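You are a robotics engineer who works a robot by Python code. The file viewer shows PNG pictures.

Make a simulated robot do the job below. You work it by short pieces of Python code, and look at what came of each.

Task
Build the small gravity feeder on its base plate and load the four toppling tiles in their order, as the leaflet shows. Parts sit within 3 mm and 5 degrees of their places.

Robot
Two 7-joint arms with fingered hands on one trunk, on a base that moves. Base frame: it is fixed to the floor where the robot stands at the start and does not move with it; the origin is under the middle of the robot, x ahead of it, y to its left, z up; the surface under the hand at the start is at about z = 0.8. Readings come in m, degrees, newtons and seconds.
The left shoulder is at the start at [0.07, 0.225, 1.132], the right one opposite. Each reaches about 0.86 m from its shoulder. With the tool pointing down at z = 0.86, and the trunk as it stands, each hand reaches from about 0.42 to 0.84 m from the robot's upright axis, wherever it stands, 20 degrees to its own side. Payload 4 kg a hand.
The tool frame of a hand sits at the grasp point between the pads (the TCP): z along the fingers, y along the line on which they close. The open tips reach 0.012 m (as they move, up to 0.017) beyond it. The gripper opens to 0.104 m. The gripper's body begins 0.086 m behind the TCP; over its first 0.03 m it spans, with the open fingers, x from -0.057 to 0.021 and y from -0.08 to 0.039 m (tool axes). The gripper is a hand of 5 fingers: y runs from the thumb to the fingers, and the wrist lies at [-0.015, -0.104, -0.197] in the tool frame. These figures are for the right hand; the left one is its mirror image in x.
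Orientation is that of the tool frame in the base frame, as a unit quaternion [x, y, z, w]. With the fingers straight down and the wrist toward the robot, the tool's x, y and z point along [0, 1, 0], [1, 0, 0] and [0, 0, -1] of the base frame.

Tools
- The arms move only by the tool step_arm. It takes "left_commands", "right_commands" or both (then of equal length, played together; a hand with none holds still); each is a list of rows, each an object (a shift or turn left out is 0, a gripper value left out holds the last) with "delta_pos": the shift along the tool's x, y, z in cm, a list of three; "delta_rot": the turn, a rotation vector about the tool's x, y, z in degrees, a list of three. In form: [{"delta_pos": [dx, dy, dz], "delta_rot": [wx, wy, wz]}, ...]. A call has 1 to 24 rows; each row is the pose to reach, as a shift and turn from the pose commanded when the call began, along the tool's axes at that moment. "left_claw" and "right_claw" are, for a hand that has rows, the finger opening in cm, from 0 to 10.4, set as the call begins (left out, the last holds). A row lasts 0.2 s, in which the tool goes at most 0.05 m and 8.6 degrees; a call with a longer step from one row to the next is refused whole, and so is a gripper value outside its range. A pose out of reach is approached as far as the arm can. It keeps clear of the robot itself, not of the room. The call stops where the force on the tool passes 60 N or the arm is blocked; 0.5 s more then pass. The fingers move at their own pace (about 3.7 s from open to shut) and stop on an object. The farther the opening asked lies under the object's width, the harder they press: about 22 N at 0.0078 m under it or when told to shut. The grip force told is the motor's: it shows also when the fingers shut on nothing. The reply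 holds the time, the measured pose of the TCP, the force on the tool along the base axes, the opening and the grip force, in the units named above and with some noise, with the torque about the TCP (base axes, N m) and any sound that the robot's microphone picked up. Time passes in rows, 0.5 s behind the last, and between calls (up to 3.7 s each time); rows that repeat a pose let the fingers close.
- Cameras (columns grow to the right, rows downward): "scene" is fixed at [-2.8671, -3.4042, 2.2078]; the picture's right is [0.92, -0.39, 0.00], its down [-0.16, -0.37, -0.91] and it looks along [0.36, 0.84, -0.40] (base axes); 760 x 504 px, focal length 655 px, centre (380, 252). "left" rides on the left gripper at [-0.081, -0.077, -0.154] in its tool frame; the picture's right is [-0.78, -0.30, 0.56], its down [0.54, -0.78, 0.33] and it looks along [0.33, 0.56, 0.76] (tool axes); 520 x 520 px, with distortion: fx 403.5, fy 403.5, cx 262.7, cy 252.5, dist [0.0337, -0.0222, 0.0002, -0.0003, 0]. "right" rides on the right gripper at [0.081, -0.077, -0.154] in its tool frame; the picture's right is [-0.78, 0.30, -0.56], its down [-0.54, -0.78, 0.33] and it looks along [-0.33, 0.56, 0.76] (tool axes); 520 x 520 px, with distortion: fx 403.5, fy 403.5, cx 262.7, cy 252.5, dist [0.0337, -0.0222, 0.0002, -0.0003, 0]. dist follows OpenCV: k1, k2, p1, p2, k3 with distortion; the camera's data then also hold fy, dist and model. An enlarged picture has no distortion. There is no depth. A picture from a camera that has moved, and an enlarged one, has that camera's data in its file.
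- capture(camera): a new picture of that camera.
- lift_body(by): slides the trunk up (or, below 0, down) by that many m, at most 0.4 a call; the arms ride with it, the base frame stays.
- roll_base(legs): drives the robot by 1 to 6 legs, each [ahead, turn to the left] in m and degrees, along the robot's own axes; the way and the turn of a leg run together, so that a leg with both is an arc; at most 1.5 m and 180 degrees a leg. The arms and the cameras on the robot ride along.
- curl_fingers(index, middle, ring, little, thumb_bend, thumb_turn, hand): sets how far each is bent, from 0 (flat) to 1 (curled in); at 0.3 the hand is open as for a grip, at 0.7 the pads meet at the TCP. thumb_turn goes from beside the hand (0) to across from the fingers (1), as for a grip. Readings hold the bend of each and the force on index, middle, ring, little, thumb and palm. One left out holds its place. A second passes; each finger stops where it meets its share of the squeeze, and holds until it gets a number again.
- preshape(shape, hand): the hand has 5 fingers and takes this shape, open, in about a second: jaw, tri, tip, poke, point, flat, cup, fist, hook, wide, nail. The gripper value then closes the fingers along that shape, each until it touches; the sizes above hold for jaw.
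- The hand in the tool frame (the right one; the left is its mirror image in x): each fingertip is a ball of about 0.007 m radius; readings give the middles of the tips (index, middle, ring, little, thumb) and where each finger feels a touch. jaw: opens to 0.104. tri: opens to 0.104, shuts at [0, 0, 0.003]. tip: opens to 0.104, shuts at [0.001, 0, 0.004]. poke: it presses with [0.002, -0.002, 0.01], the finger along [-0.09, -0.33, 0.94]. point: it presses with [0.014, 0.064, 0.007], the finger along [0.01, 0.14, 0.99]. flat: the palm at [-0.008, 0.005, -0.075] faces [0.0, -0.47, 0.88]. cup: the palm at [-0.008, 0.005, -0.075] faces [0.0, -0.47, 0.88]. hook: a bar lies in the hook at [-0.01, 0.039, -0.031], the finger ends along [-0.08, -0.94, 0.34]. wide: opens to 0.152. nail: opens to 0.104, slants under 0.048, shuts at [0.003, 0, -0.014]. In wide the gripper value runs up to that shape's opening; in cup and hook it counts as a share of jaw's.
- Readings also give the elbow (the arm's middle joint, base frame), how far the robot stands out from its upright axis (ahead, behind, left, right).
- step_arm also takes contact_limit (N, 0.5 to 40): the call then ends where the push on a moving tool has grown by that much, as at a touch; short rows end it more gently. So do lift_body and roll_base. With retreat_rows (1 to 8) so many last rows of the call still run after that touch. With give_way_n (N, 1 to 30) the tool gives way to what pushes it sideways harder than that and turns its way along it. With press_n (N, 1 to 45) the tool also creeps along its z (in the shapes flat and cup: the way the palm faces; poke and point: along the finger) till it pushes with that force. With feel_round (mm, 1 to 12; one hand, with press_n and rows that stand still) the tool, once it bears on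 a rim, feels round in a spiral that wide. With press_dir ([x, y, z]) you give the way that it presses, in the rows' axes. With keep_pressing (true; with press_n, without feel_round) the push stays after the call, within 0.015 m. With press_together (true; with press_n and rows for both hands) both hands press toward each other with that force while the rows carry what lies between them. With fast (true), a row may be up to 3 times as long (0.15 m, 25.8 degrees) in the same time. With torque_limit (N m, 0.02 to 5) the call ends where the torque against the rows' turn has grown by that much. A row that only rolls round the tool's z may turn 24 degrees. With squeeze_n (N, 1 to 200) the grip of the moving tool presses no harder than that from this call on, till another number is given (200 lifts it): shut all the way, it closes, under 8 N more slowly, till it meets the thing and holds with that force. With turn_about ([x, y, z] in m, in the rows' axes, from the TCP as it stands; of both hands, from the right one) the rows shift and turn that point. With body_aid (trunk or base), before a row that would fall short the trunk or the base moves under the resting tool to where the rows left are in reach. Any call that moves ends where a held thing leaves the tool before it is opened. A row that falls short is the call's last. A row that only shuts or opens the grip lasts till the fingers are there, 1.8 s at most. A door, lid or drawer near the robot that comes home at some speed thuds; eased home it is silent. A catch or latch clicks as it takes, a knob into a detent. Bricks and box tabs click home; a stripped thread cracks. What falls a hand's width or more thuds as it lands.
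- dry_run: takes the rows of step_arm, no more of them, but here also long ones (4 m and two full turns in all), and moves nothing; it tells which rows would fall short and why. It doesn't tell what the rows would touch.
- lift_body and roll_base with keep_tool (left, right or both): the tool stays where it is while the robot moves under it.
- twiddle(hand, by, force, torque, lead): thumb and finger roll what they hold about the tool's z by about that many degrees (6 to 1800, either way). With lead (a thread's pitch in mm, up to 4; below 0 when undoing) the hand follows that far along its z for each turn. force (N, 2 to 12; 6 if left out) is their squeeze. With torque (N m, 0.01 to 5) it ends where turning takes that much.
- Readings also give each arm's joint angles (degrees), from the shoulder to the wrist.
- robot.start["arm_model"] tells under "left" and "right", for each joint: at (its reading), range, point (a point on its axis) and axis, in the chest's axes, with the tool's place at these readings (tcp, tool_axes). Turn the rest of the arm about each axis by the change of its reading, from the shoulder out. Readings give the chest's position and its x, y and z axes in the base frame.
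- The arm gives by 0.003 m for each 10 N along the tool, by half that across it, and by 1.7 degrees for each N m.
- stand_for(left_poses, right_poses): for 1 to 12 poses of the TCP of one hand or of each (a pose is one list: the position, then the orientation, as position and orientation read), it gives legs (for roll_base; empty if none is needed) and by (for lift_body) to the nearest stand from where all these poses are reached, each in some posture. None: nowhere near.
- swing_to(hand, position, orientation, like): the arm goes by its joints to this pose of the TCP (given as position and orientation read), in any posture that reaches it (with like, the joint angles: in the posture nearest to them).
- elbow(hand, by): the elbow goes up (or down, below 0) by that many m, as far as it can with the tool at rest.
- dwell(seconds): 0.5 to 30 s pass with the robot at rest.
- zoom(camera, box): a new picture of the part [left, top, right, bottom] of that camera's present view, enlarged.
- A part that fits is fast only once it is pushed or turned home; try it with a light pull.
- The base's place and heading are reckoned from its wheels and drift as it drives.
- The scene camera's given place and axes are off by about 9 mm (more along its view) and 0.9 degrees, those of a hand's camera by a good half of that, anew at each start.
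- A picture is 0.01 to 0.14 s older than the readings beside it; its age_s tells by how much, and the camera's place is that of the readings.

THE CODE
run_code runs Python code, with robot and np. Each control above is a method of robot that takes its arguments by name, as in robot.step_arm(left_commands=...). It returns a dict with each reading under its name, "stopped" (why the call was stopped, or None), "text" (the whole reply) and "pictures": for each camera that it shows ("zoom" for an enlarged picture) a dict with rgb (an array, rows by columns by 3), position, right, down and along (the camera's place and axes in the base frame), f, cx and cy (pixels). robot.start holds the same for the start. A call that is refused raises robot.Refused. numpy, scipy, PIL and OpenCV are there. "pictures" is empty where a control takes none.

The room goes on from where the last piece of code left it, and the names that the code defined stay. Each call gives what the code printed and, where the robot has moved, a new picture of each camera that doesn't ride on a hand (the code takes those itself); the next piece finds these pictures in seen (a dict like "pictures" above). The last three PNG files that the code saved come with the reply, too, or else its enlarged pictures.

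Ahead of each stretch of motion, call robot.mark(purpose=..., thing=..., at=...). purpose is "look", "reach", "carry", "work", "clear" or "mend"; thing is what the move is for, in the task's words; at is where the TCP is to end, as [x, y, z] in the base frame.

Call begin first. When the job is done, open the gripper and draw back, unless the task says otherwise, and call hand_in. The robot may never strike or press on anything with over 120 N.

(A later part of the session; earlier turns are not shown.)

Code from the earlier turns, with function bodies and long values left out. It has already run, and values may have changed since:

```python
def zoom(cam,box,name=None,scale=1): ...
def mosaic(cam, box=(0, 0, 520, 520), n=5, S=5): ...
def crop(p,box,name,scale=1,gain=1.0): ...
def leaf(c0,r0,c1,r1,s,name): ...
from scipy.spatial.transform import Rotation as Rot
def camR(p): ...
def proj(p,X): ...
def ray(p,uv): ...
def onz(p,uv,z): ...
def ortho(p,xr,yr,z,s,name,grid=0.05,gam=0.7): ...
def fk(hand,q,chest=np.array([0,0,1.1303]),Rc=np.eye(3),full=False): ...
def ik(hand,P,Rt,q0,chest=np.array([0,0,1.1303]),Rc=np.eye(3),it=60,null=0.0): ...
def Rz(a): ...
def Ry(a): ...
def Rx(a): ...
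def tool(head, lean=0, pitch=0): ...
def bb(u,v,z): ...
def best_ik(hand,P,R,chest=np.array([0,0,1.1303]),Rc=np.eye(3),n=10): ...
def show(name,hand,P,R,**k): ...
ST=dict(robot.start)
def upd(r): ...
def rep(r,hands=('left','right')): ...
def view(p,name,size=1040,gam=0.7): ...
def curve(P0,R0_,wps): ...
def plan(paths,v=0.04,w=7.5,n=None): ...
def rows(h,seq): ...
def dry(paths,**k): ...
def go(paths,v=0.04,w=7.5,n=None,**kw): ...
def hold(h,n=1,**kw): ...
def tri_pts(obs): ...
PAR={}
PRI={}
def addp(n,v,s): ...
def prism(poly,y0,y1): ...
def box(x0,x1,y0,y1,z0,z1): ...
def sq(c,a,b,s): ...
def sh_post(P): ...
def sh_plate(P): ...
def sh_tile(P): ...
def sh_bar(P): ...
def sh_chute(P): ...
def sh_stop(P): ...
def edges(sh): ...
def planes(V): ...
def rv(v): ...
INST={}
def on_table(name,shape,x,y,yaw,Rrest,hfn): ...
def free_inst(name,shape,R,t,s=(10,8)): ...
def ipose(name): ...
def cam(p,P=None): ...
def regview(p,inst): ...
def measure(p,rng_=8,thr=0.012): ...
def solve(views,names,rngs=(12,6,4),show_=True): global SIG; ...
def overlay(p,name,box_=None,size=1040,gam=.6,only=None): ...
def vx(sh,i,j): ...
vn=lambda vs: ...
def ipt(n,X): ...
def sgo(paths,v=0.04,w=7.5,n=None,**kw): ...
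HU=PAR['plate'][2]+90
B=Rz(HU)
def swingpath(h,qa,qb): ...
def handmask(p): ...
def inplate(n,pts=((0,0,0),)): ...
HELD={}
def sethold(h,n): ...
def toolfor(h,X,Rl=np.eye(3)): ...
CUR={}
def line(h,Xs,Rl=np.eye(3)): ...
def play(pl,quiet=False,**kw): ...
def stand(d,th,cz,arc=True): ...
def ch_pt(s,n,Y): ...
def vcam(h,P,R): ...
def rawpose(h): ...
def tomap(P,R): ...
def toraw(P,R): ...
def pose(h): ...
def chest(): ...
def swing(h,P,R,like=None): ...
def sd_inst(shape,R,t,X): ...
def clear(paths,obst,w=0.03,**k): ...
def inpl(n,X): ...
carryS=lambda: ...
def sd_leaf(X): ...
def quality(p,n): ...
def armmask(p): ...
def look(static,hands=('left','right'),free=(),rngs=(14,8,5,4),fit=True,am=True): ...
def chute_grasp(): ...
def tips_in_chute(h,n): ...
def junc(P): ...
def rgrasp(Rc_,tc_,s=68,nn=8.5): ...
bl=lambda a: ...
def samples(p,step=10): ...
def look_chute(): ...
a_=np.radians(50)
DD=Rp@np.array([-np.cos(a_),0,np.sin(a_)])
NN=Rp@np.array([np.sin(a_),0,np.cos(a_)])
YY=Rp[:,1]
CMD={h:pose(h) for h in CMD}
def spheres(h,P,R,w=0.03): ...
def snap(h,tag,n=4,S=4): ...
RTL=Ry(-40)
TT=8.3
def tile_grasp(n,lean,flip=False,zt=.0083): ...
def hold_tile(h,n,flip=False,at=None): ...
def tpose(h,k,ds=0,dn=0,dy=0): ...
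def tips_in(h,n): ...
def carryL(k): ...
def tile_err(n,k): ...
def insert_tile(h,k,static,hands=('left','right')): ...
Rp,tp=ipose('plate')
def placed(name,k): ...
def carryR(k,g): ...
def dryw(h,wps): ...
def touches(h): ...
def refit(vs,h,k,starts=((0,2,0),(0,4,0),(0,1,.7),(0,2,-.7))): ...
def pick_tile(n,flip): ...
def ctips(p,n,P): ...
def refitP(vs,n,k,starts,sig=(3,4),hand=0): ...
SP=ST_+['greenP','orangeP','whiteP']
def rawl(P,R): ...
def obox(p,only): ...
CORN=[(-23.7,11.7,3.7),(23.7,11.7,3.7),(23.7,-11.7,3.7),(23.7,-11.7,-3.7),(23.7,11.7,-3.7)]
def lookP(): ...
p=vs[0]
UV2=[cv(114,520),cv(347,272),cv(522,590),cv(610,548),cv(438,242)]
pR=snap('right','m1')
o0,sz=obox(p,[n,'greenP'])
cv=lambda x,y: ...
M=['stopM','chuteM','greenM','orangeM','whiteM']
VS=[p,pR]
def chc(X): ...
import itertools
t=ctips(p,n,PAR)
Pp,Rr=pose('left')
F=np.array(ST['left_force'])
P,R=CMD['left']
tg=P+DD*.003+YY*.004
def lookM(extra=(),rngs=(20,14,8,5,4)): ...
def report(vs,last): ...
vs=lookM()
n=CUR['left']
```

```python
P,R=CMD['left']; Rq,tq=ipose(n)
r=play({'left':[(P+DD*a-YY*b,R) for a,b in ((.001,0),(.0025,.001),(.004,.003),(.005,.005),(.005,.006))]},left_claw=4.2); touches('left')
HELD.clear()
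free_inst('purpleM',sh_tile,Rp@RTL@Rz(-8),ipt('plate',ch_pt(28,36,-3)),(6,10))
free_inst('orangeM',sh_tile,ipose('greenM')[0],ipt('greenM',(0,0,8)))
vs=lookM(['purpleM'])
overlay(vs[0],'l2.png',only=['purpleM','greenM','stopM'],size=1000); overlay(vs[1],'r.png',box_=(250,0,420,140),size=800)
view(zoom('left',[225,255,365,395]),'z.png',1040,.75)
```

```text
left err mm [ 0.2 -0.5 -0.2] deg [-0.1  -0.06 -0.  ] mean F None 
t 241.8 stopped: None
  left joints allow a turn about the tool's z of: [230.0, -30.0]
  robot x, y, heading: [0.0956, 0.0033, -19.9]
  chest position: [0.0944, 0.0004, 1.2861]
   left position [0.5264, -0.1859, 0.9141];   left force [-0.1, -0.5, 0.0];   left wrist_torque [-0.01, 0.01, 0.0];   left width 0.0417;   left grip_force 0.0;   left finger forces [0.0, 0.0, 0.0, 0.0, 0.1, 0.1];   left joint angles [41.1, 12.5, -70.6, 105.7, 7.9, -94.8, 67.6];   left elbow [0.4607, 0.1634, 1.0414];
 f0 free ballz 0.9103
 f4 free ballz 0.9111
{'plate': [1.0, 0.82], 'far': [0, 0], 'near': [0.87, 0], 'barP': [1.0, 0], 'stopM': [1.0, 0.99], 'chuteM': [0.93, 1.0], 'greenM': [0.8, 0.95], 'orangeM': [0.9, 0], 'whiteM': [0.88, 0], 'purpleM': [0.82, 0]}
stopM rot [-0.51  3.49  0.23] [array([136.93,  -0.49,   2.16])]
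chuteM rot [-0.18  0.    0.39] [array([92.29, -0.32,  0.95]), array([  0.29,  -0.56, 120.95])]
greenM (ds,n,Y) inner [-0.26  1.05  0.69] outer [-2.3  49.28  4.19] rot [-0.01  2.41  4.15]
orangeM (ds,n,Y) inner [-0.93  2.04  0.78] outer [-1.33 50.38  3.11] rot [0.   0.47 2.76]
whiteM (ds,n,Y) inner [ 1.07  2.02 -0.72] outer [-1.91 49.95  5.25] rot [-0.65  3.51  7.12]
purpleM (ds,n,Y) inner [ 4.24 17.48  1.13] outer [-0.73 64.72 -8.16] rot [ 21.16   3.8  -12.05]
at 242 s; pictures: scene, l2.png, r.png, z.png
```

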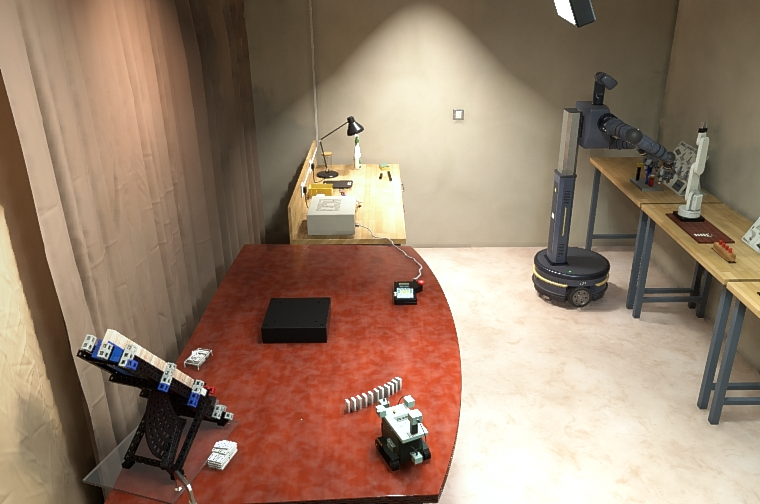

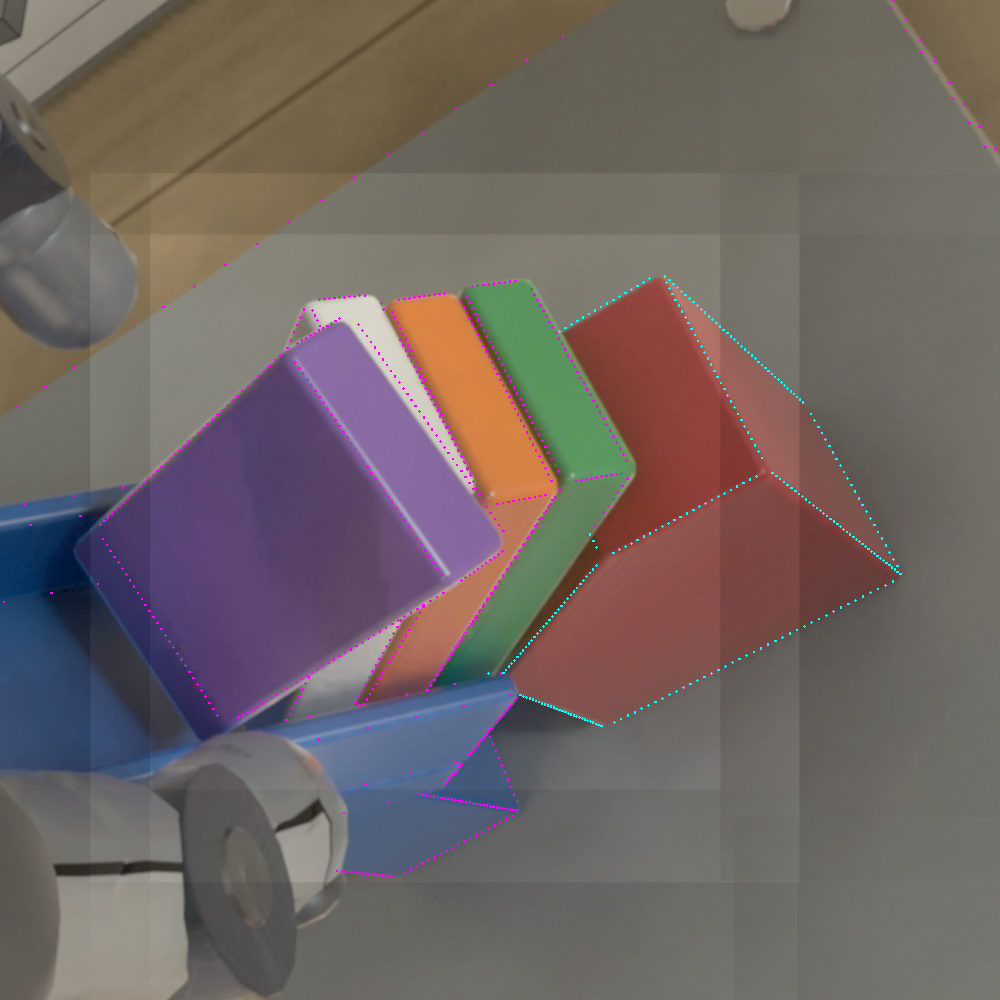

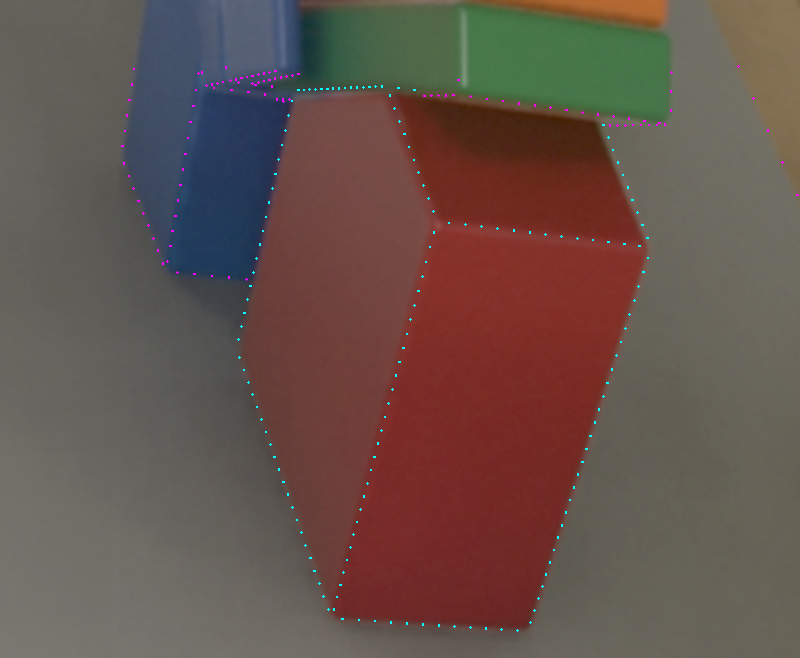

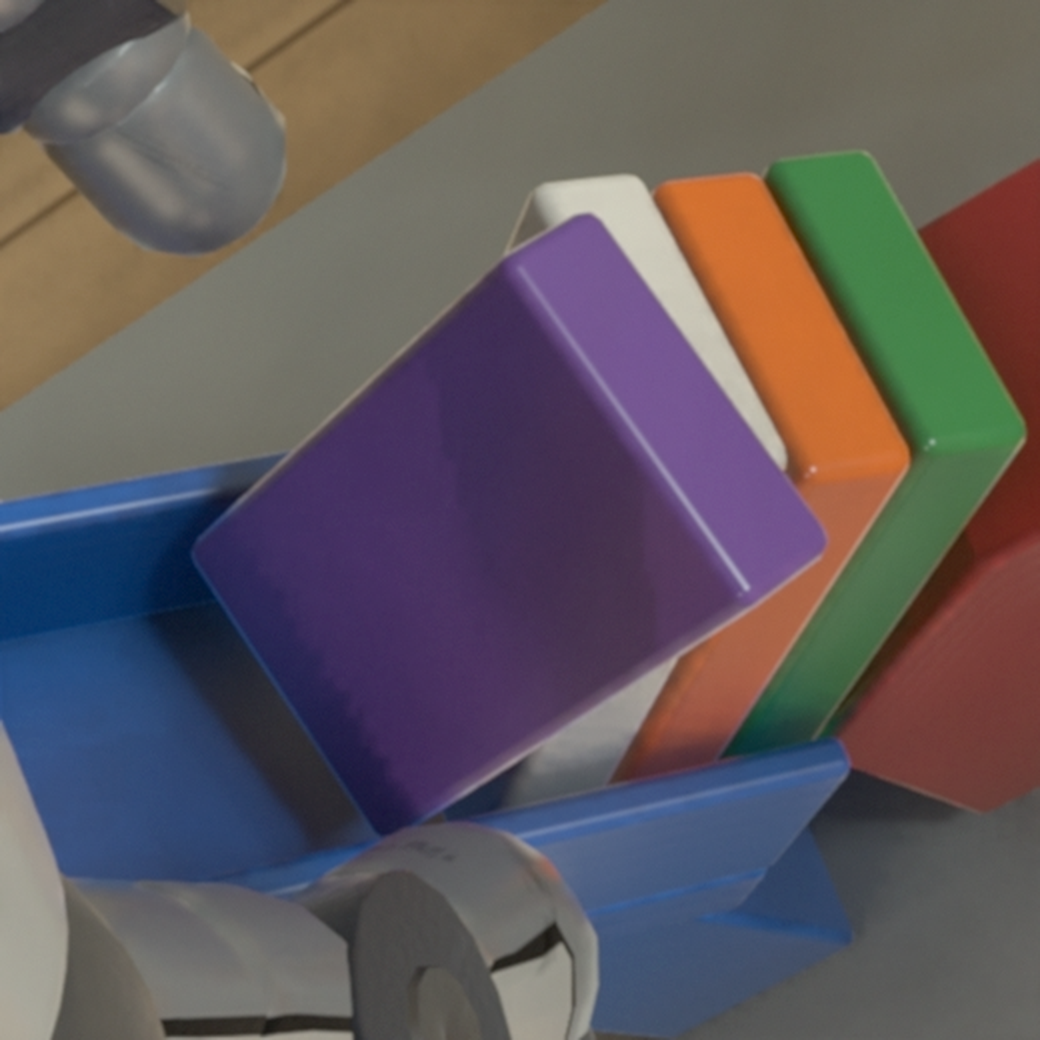

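```python
p=vs[0]; o0,sz=obox(p,['purpleM','greenM','stopM']); cv=lambda x,y:o0+np.array([x,y])*sz/1000
p['pts']=[('purpleM',c,u) for c,u in zip(CORN+[(-23.7,-11.7,3.7)],[cv(74,549),cv(287,349),cv(447,581),cv(504,543),cv(344,320),cv(204,741)])]
free_inst('purpleM',sh_tile,*ipose('l_64'),(1.5,10))
solve(vs,['purpleM'],rngs=(0,6,4)); print(quality(p,'purpleM')); tile_err('purpleM',3)
for c in itertools.product((-24,24),(-12,12),(-4,4)): print('  ',c,chc(ipt('purpleM',c)).round(1))
overlay(p,'l2.png',only=['purpleM'],size=700)
# right hand: where would its camera see the stack, and can it go on to the stack?
def rcam(P,R):
    return dict(position=P+R@np.array([.081,-.077,-.154]),right=R@np.array([-.78,.30,-.56]),down=R@np.array([-.54,-.78,.33]),along=R@np.array([-.33,.56,.76]),f=807,cx=525,cy=505)
def chw(s,n_,Y): return ipt('plate',ch_pt(s,n_,Y))
T=np.array([chw(30,17,0),chw(30,70,0),chw(-13,50,0),ipt('plate',(156,0,0))])
RS=tool(HU,50)
for P_,R_ in [(bb(.53,-.17,.90),tool(15,42)),(bb(.55,-.17,.90),tool(10,45)),(bb(.55,-.19,.92),tool(20,42)),(bb(.56,-.15,.90),tool(0,48))]:
    c=rcam(P_,R_); print(proj(c,T).round().tolist(),(B.T@c['position']).round(3))
    print('   ',dryw('right',plan({'right':[(P_,R_)]})['right']+[(chw(40,75,0),RS),(chw(40,43,0),RS),(chw(-9,38,0),RS)]).split('\n')[0])
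```

```text
purpleM [-0.05 -0.49 -0.48 -1.74  0.33 -1.12] +- [0.3  0.14 0.46 0.32 0.48 0.26]
1.0
purpleM (ds,n,Y) inner [ 6.96 15.19  0.22] outer [-1.8  62.26 -6.86] rot [ 22.29   8.67 -10.39]
   (-24, -12, -4) [27.2 12.5 -9.2]
   (-24, -12, 4) [ 34.5  13.4 -12.3]
   (-24, 12, -4) [35.9 17.4 12.7]
   (-24, 12, 4) [43.2 18.3  9.5]
   (24, -12, -4) [ 18.5  59.2 -16.2]
   (24, -12, 4) [ 25.8  60.1 -19.3]
   (24, 12, -4) [27.2 64.1  5.6]
   (24, 12, 4) [34.5 65.   2.5]
[[281.0, 244.0], [294.0, 212.0], [346.0, 332.0], [379.0, 424.0]] [ 0.496 -0.251  1.069]
    every row is in reach
[[203.0, 304.0], [205.0, 273.0], [274.0, 388.0], [322.0, 476.0]] [ 0.514 -0.255  1.066]
    every row is in reach
[[282.0, 264.0], [285.0, 241.0], [332.0, 351.0], [364.0, 435.0]] [ 0.524 -0.274  1.089]
    every row is in reach
[[137.0, 409.0], [138.0, 378.0], [228.0, 485.0], [290.0, 568.0]] [ 0.513 -0.236  1.063]
    every row is in reach
at 242 s; pictures: scene, l2.png
```

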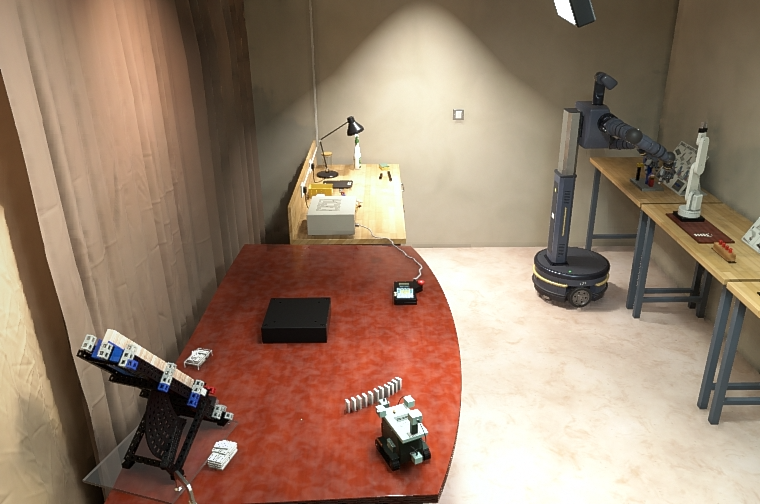

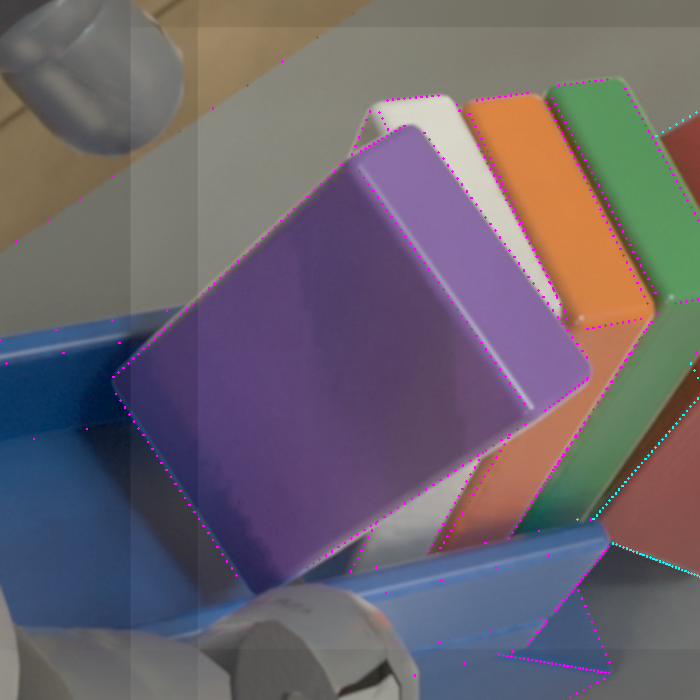

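```python
Rq,tq=ipose('purpleM'); Rn=Rp@RTL
rvv=Rot.from_matrix(Rn.T@Rq).as_rotvec()
Rrel=tool(90,42)   # tool axes in the frame of a tile with yaw 0
Rg=Rn@Rot.from_rotvec(rvv*[.85,.3,.85]).as_matrix()@Rrel
Pg=ipt('purpleM',(9,0,.5))-Rg[:,2]*.0032
RV=(bb(.56,-.17,.90),tool(15,42))
paths={'left':[(Pg,Rg)],'right':[RV]}
OB=['plate','far','near','barP']+M+['purpleM']
clear(paths,OB,w=.04); d=dry(paths)
HELD['left']=(sh_tile,Rg.T@Rq,Rg.T@(tq-Pg))
print(dryw('left',plan({'left':[(Pg,Rg)]})['left']+[tpose('left',3,5,14),tpose('left',3,0,0)])); HELD.clear()
```

```text
left 7 rows {'barP': (54.8, 0, 13), 'stopM': (26.3, 6, 2), 'chuteM': (17.5, 0, 13), 'greenM': (18.6, 6, 2), 'orangeM': (13.8, 6, 2), 'whiteM': (8.3, 6, 0), 'purpleM': (4.9, 3, 2)} q [ 37.  10. -83. 105. -19. -97.  80.]
right 7 rows {} q [ 42.  62. -69.  86. -49.  47. 147.]
7 rows: every row is in reach
left fingertips at the last pose, as now bent (base frame): [[0.543, -0.204, 0.912], [0.499, -0.184, 0.95], [0.498, -0.167, 0.956], [0.498, -0.155, 0.963], [0.492, -0.187, 0.893]]
right fingertips at the last pose, as now bent (base frame): [[0.472, -0.37, 0.898], [0.453, -0.417, 0.931], [0.454, -0.435, 0.926], [0.456, -0.449, 0.922], [0.419, -0.385, 0.899]]
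every row is in reach
left fingertips at the last pose, as now bent (base frame): [[0.552, -0.2, 0.89], [0.531, -0.177, 0.943], [0.535, -0.161, 0.949], [0.539, -0.149, 0.956], [0.5, -0.176, 0.895]]
at 242 s; pictures: scene
```

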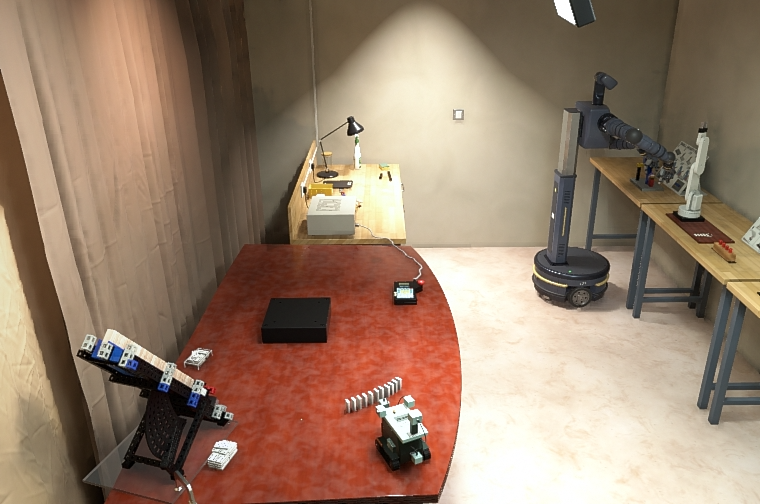

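```python
robot.mark(purpose='mend',thing='purple tile',at=Pg.tolist())
r=sgo(paths,n=8); touches('left')
free_inst('purpleM',sh_tile,*ipose('purpleM'),(2,4))
for i,m in enumerate(('orangeM','whiteM')): free_inst(m,sh_tile,ipose('greenM')[0],ipt('greenM',(0,0,8*(i+1))))
vs=lookM(['purpleM'],rngs=(14,8,5,4)); print(ctips(vs[0],'purpleM',PAR).round(1))
overlay(vs[0],'l2.png',only=['purpleM','greenM','stopM'],size=900); overlay(vs[1],'r.png',only=['purpleM','greenM','stopM'],size=1000)
```

```text
left err mm [-1.   0.2 -0.8] deg [-0.03  0.08 -0.16] mean F None 
right err mm [ 1.3 -0.8  0.7] deg [-0.04 -0.16 -0.07] mean F None 
t 243.8 stopped: None
  left joints allow a turn about the tool's z of: [250.0, -40.0]
  right joints allow a turn about the tool's z of: [10.0, -90.0]
  robot x, y, heading: [0.0956, 0.0033, -19.9]
  chest position: [0.0944, 0.0004, 1.2858]
   left position [0.5153, -0.1954, 0.9049];   left force [0.6, -0.8, -0.5];   left wrist_torque [0.03, -0.01, 0.01];   left width 0.0417;   left grip_force 0.1;   left finger forces [0.0, 0.0, 0.1, 0.0, 0.1, 0.0];   left joint angles [37.8, 10.4, -83.2, 105.5, -18.7, -96.7, 80.5];   left elbow [0.4438, 0.158, 1.0296];
   right position [0.448, -0.3798, 0.9007];   right force [-0.2, 0.3, -0.4];   right wrist_torque [-0.02, 0.02, 0.06];   right width 0.0417;   right grip_force 0.1;   right finger forces [0.0, 0.0, 0.1, 0.0, 0.0, 0.0];   right joint angles [42.1, 62.7, -68.6, 85.9, -48.9, 47.3, 147.0];   right elbow [0.1001, -0.5415, 1.1667];
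 f0 free ballz 0.9110
 f4 free ballz 0.8923
{'plate': [1.0, 0.89], 'far': [0, 0.94], 'near': [0.81, 0.92], 'barP': [1.0, 0.93], 'stopM': [1.0, 1.0], 'chuteM': [0.81, 0.83], 'greenM': [0.93, 0.88], 'orangeM': [0.76, 0.9], 'whiteM': [0.98, 0.83], 'purpleM': [0.91, 1.0]}
stopM rot [0.03 3.76 0.56] [array([136.76,  -0.37,   2.22])]
chuteM rot [-0.39  0.03  0.44] [array([92.65, -0.32,  1.22]), array([  0.71,  -0.22, 121.26])]
greenM (ds,n,Y) inner [ 0.4   1.82 -0.24] outer [-1.73 49.99  4.  ] rot [-0.26  2.51  5.03]
orangeM (ds,n,Y) inner [0.03 1.91 1.13] outer [-1.52 50.22  3.7 ] rot [0.21 1.85 3.04]
whiteM (ds,n,Y) inner [ 1.66  2.67 -0.04] outer [-1.48 50.81  3.9 ] rot [1.09 3.77 4.64]
purpleM (ds,n,Y) inner [ 6.49 13.54  1.14] outer [-1.99 60.69 -5.77] rot [ 21.43   8.45 -10.05]
[[  8.4  26.7  -1.4]
 [ 11.1 -30.5   2. ]]
at 244 s; pictures: scene, l2.png, r.png
```

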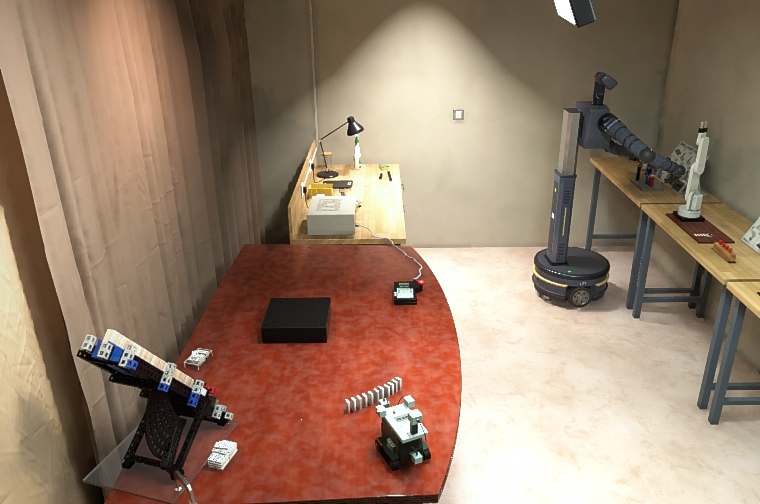

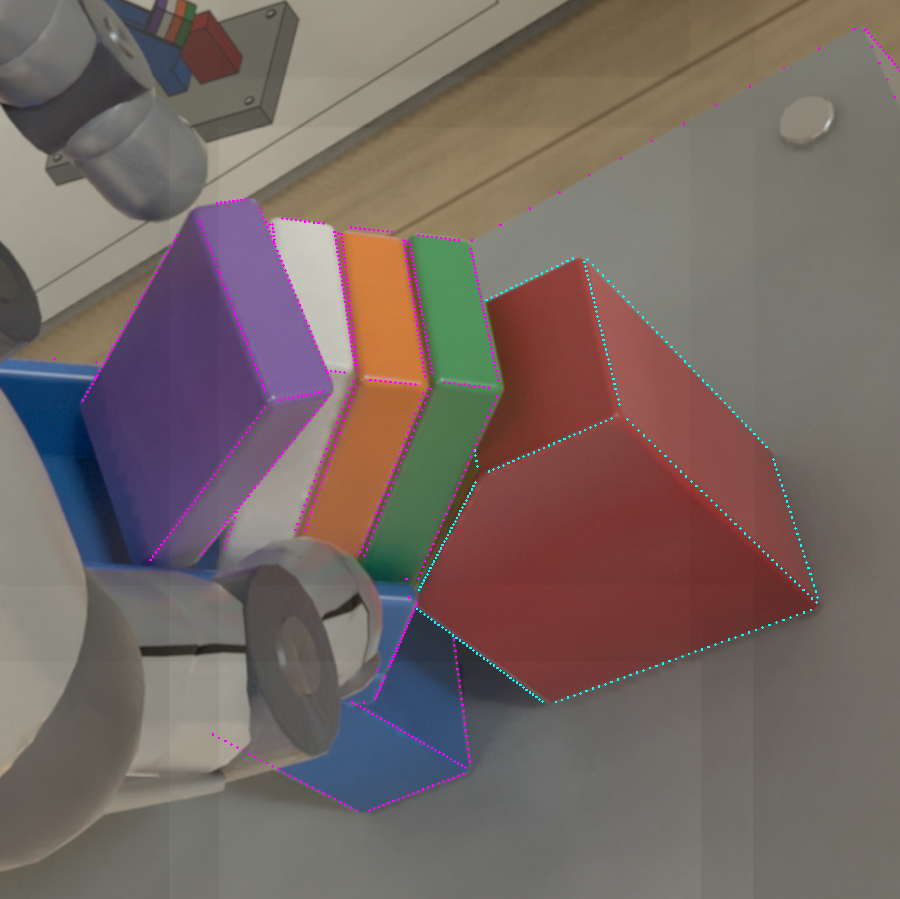

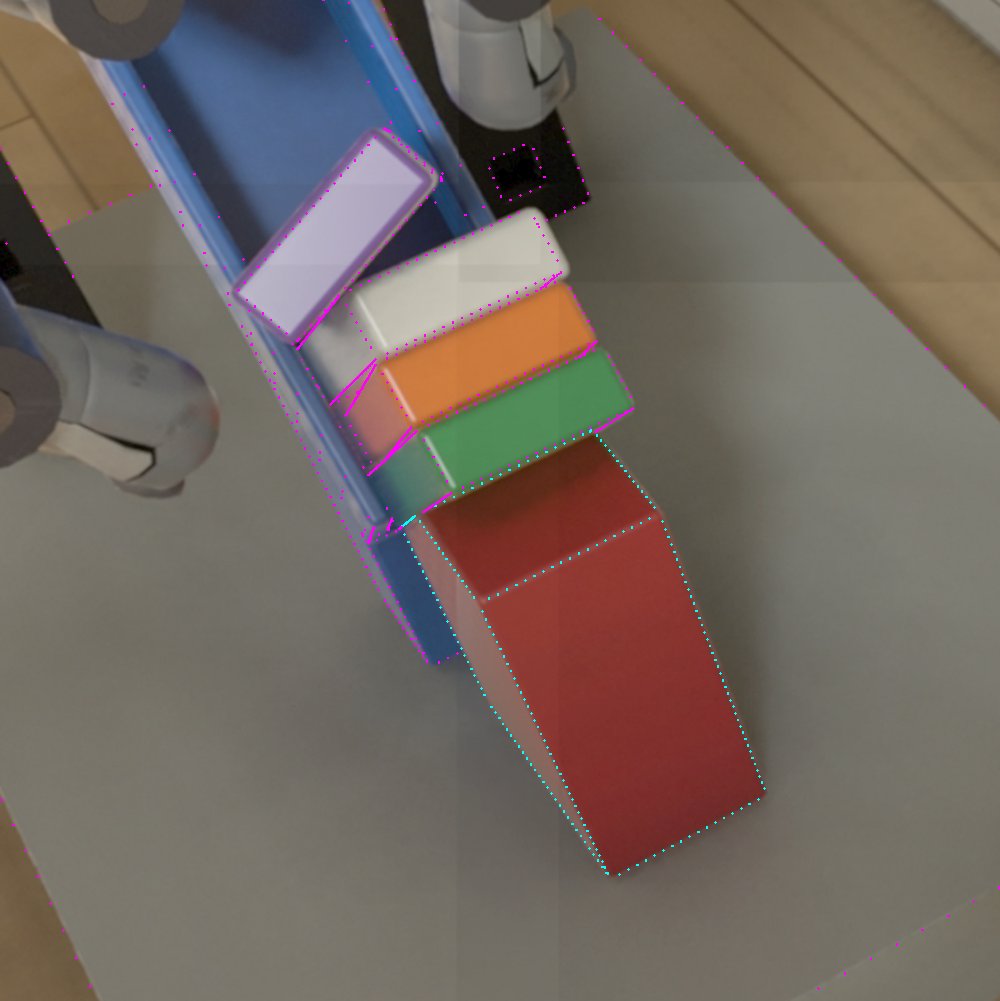

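```python
P,R=CMD['left']; g=(P+R[:,1]*.0013,R)
r=play({'left':[g]*6},left_claw=0,squeeze_n=8); touches('left')
free_inst('purpleM',sh_tile,*ipose('purpleM'),(2,4))
vs=lookM(['purpleM'],rngs=(14,8,5,4)); print(ctips(vs[0],'purpleM',PAR).round(1))
overlay(vs[0],'l2.png',only=['purpleM','greenM','stopM'],size=900); overlay(vs[1],'r.png',only=['purpleM','greenM','stopM'],size=900)
```

```text
left err mm [-0.3  0.3  1.2] deg [-0.03  0.08 -0.16] mean F [-0.17, 0.04, 0.2] 
t 245.4 stopped: None
  left joints allow a turn about the tool's z of: [250.0, -40.0]
  robot x, y, heading: [0.0956, 0.0033, -19.9]
  chest position: [0.0944, 0.0005, 1.2858]
   left position [0.5171, -0.1957, 0.9074];   left force [-0.3, -0.5, -0.6];   left wrist_torque [-0.01, -0.02, 0.02];   left width 0.0222;   left grip_force 7.8;   left finger forces [7.3, 0.0, 0.0, 0.0, 7.5, 0.0];   left joint angles [37.9, 10.5, -83.0, 105.6, -18.5, -96.6, 80.3];   left elbow [0.4393, 0.1596, 1.0287];
 f0 rel [ 0.4 -4.7 -0.3] wz 0.9079 ballz 0.9092 F 7.3
 f4 rel [-0.2  5.7 -1.2] wz 0.9013 ballz 0.8982 F 7.5
{'plate': [1.0, 0.9], 'far': [0, 0.88], 'near': [0.84, 0.88], 'barP': [1.0, 0.97], 'stopM': [1.0, 0.99], 'chuteM': [0.88, 0.91], 'greenM': [0.9, 0.92], 'orangeM': [0.8, 0.97], 'whiteM': [1.0, 0.92], 'purpleM': [0.95, 1.0]}
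stopM rot [0.02 3.23 0.56] [array([136.71,  -0.37,   1.93])]
chuteM rot [0.18 0.04 0.34] [array([92.3 , -0.34,  1.11]), array([  0.39,  -1.26, 121.18])]
greenM (ds,n,Y) inner [ 0.31  1.12 -0.93] outer [-1.54 49.22  4.11] rot [-0.07  2.19  5.98]
orangeM (ds,n,Y) inner [ 1.13  2.05 -1.52] outer [-1.4  50.18  2.92] rot [0.24 3.   5.27]
whiteM (ds,n,Y) inner [ 2.1   2.15 -0.05] outer [-1.36 50.3   3.43] rot [1.14 4.15 4.1 ]
purpleM (ds,n,Y) inner [ 5.83 14.1   0.4 ] outer [-1.39 61.47 -6.38] rot [19.63  7.13 -9.49]
[[ 11.7  17.2  -0.3]
 [ 11.8 -17.7   2. ]]
at 245 s; pictures: scene, l2.png, r.png
```

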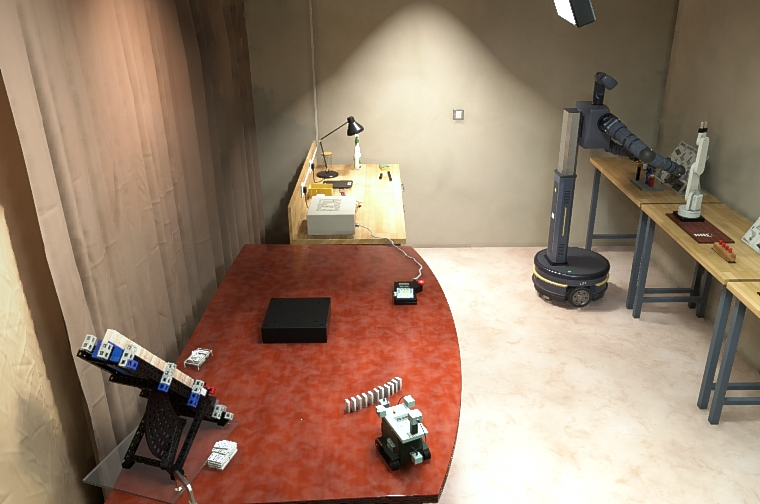

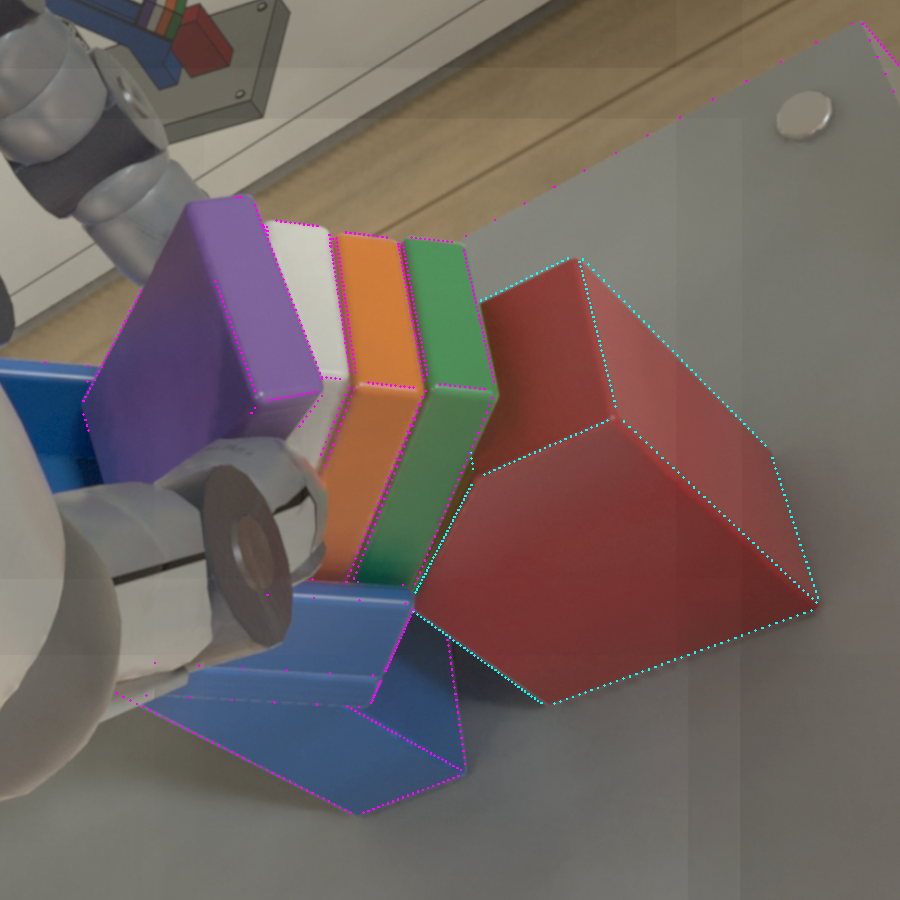

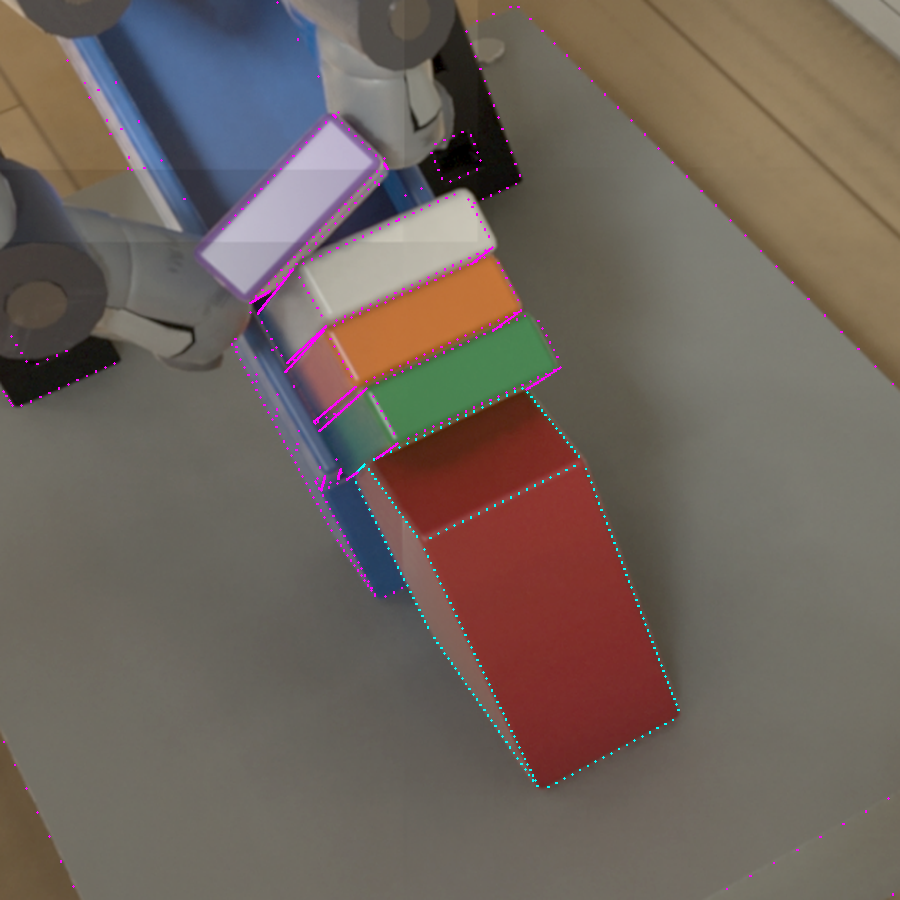

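```python
CMD['left']=pose('left'); sethold('left','purpleM')
Rq,tq=ipose('purpleM'); e0=ipt('purpleM',(-24,0,0)); e1=chw(-.8+TT*3.5+6,14,0); rvv=Rot.from_matrix(Rn.T@Rq).as_rotvec()
def tool_from_tile(Ro,to):
    _,Rr,tr=HELD['left']; R=Ro@Rr.T; return to-R@tr,R
seq=[]
for f in (.1,.28,.5,.72,.9,1):
    Ro=Rn@Rot.from_rotvec(rvv*[1-f,max(0,1-1.6*f),1-f]).as_matrix(); seq.append(tool_from_tile(Ro,e0+(e1-e0)*f+Ro[:,0]*.024))
r=play({'left':seq},contact_limit=3); touches('left')
vs=lookM(rngs=(20,14,8,5,4)); n=CUR['left']; print(ctips(vs[0],n,PAR).round(1)); sethold('left',n)
overlay(vs[0],'l2.png',only=[n,'greenM','stopM'],size=900); overlay(vs[1],'r.png',only=[n,'greenM','stopM'],size=900)
```

```text
left err mm [ 0.9 -0.3 -2.6] deg [ 0.15 -0.46  0.11] mean F None 
t 247.0 stopped: None
  left joints allow a turn about the tool's z of: [230.0, -40.0]
  robot x, y, heading: [0.0956, 0.0033, -19.9]
  chest position: [0.0945, 0.0005, 1.2858]
   left position [0.5253, -0.1952, 0.9089];   left force [-0.3, 0.0, -0.1];   left wrist_torque [-0.01, 0.04, -0.02];   left width 0.0201;   left grip_force 8.2;   left finger forces [7.3, 0.0, 0.1, 0.1, 7.3, 0.0];   left joint angles [40.3, 12.8, -69.1, 105.0, 9.8, -91.2, 69.1];   left elbow [0.4577, 0.1646, 1.0411];
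 f0 rel [ 0.7 -4.9 -0.1] wz 0.9047 ballz 0.9046 F 7.3
 f4 rel [ 0.1  5.4 -0.3] wz 0.9063 ballz 0.9061 F 7.3
{'plate': [0.94, 0.9], 'far': [0, 0.89], 'near': [0.94, 0.99], 'barP': [1.0, 0], 'stopM': [0.99, 0.99], 'chuteM': [0.92, 0.87], 'greenM': [0.79, 0.97], 'orangeM': [0.66, 0.97], 'whiteM': [0.88, 0.8], 'l_68': [0.94, 0.84]}
stopM rot [-0.52  1.54  0.26] [array([136.66,  -0.44,   1.33])]
chuteM rot [-0.23  0.04  0.53] [array([92.12,  0.  ,  0.83]), array([  0.21,  -0.36, 120.89])]
greenM (ds,n,Y) inner [0.43 0.91 0.63] outer [-0.7  49.29  1.21] rot [0.09 1.34 0.69]
orangeM (ds,n,Y) inner [-0.61  1.08  0.43] outer [-0.23 49.47  1.25] rot [-0.08 -0.44  0.97]
whiteM (ds,n,Y) inner [1.92 1.   1.51] outer [-0.3  49.34  0.57] rot [ 1.28  2.62 -1.14]
l_68 (ds,n,Y) inner [ 4.41 14.53  1.76] outer [ 5.92 62.91  1.52] rot [ 1.32 -1.79 -0.26]
[[  8.6  16.8  -2.3]
 [  9.8 -18.   -0.2]]
at 247 s; pictures: scene, l2.png, r.png
```

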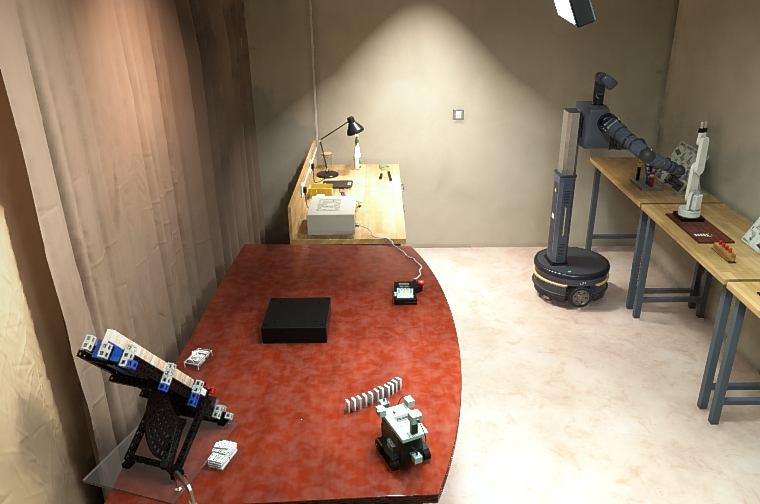

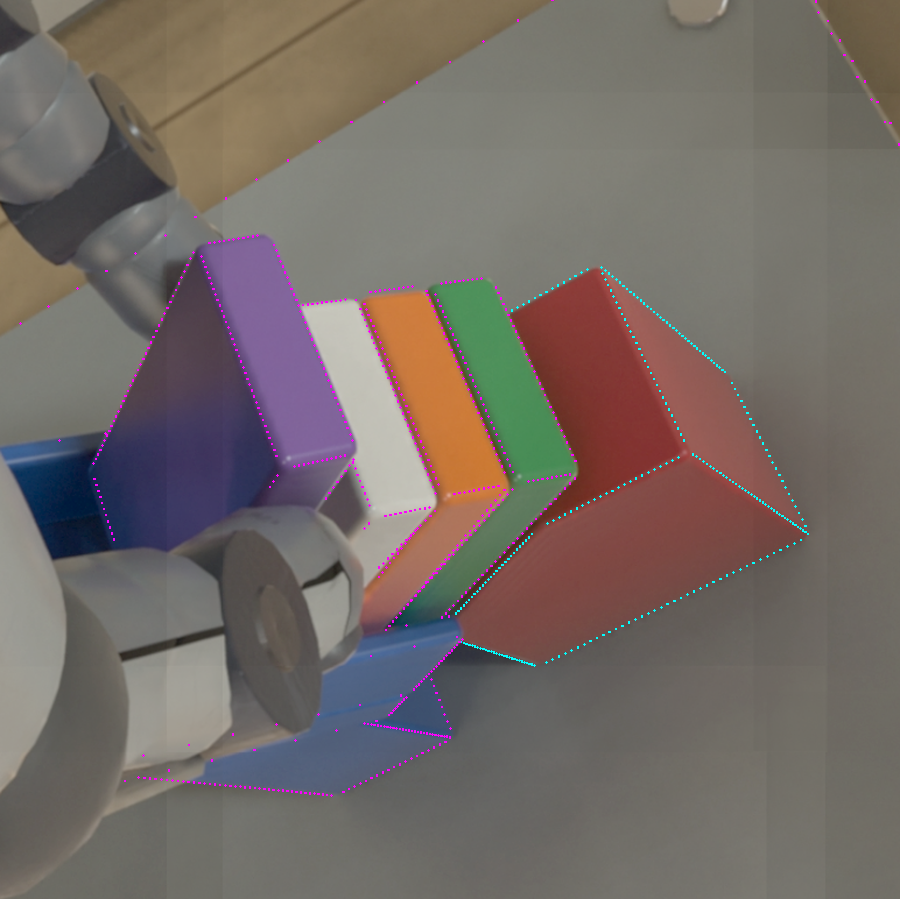

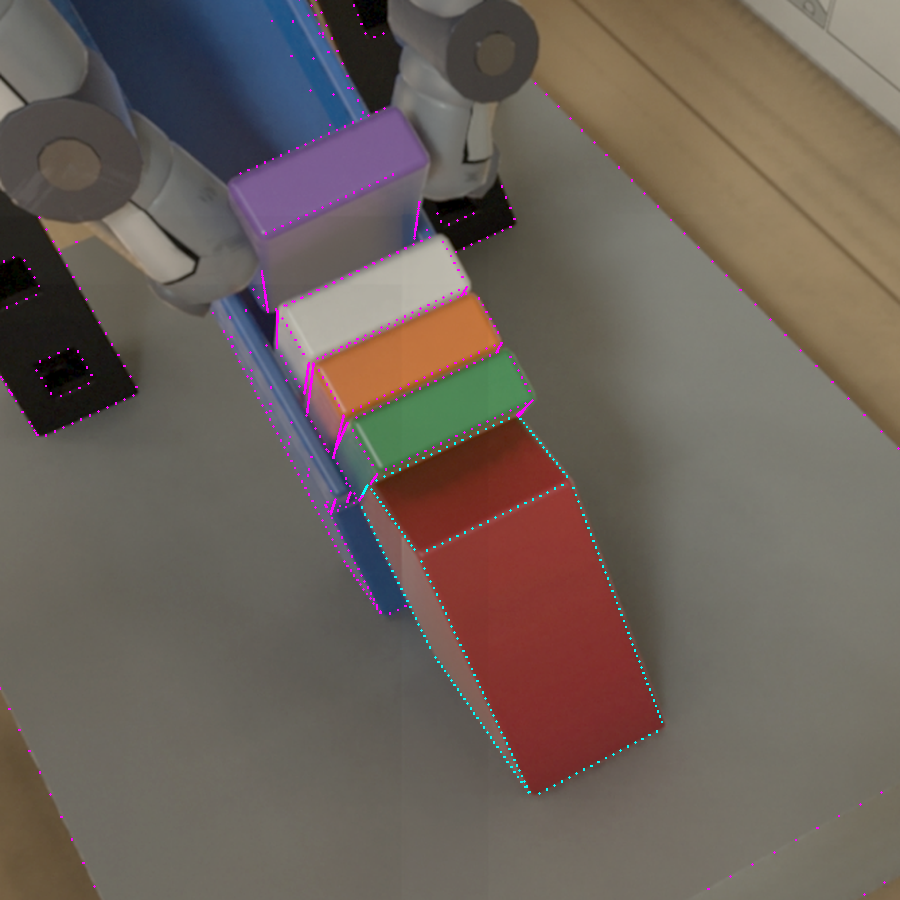

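```python
robot.mark(purpose='carry',thing='purple tile',at=tpose('left',3)[0].tolist())
r=play({'left':[tpose('left',3,s,d,y) for s,d,y in [(4.9,13.5,.9),(4.5,11.5,.5),(4,8.5,.4),(3.4,5.5,.4),(2.8,3,.4),(2.3,1.7,.4),(2,1.1,.4)]]},contact_limit=2); touches('left')
vs=lookM(rngs=(14,8,5,4)); n=CUR['left']; print(ctips(vs[0],n,PAR).round(1)); sethold('left',n)
overlay(vs[0],'l2.png',only=[n,'greenM','stopM'],size=900); overlay(vs[1],'r.png',only=[n,'greenM','stopM'],size=900)
```

```text
left err mm [ 0.8  0.1 -1.1] deg [ 0.28 -0.31 -0.12] mean F None 
t 248.7 stopped: None
  left joints allow a turn about the tool's z of: [230.0, -40.0]
  robot x, y, heading: [0.0956, 0.0033, -19.9]
  chest position: [0.0945, 0.0004, 1.2859]
   left position [0.5274, -0.1871, 0.8992];   left force [0.3, 0.3, 0.1];   left wrist_torque [0.03, -0.04, -0.01];   left width 0.0201;   left grip_force 7.8;   left finger forces [7.4, 0.0, 0.0, 0.0, 7.5, 0.0];   left joint angles [40.9, 13.6, -70.2, 104.0, 11.3, -90.9, 68.3];   left elbow [0.4604, 0.1702, 1.0443];
 f0 rel [-0.4 -5.2 -0.6] wz 0.8952 ballz 0.8944 F 7.4
 f4 rel [-0.2  6.  -0.2] wz 0.8968 ballz 0.8968 F 7.5
{'plate': [0.96, 0.89], 'far': [0, 0.88], 'near': [0.93, 1.0], 'barP': [1.0, 0], 'stopM': [0.99, 0.99], 'chuteM': [0.86, 0.92], 'greenM': [0.79, 0.93], 'orangeM': [0.84, 0.77], 'whiteM': [0.71, 0.68], 'l_69': [0.85, 0.86]}
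stopM rot [-0.51  1.45  0.29] [array([136.57,  -0.44,   1.23])]
chuteM rot [-0.26 -0.07  0.47] [array([92.05, -0.05,  0.75]), array([ -0.1 ,  -0.26, 120.64])]
greenM (ds,n,Y) inner [0.41 0.74 0.62] outer [-0.62 49.13  1.13] rot [0.09 1.23 0.6 ]
orangeM (ds,n,Y) inner [-1.18 -0.07  1.06] outer [-0.53 48.33  0.83] rot [-2.64 -0.76 -0.29]
whiteM (ds,n,Y) inner [0.66 0.77 0.55] outer [-0.17 49.16  0.69] rot [0.02 0.98 0.16]
l_69 (ds,n,Y) inner [2.11 1.02 1.49] outer [ 1.99 49.4  -0.05] rot [ 1.56  0.11 -1.83]
[[  8.4  16.1  -0.5]
 [ 10.7 -18.6   2.7]]
at 249 s; pictures: scene, l2.png, r.png
```

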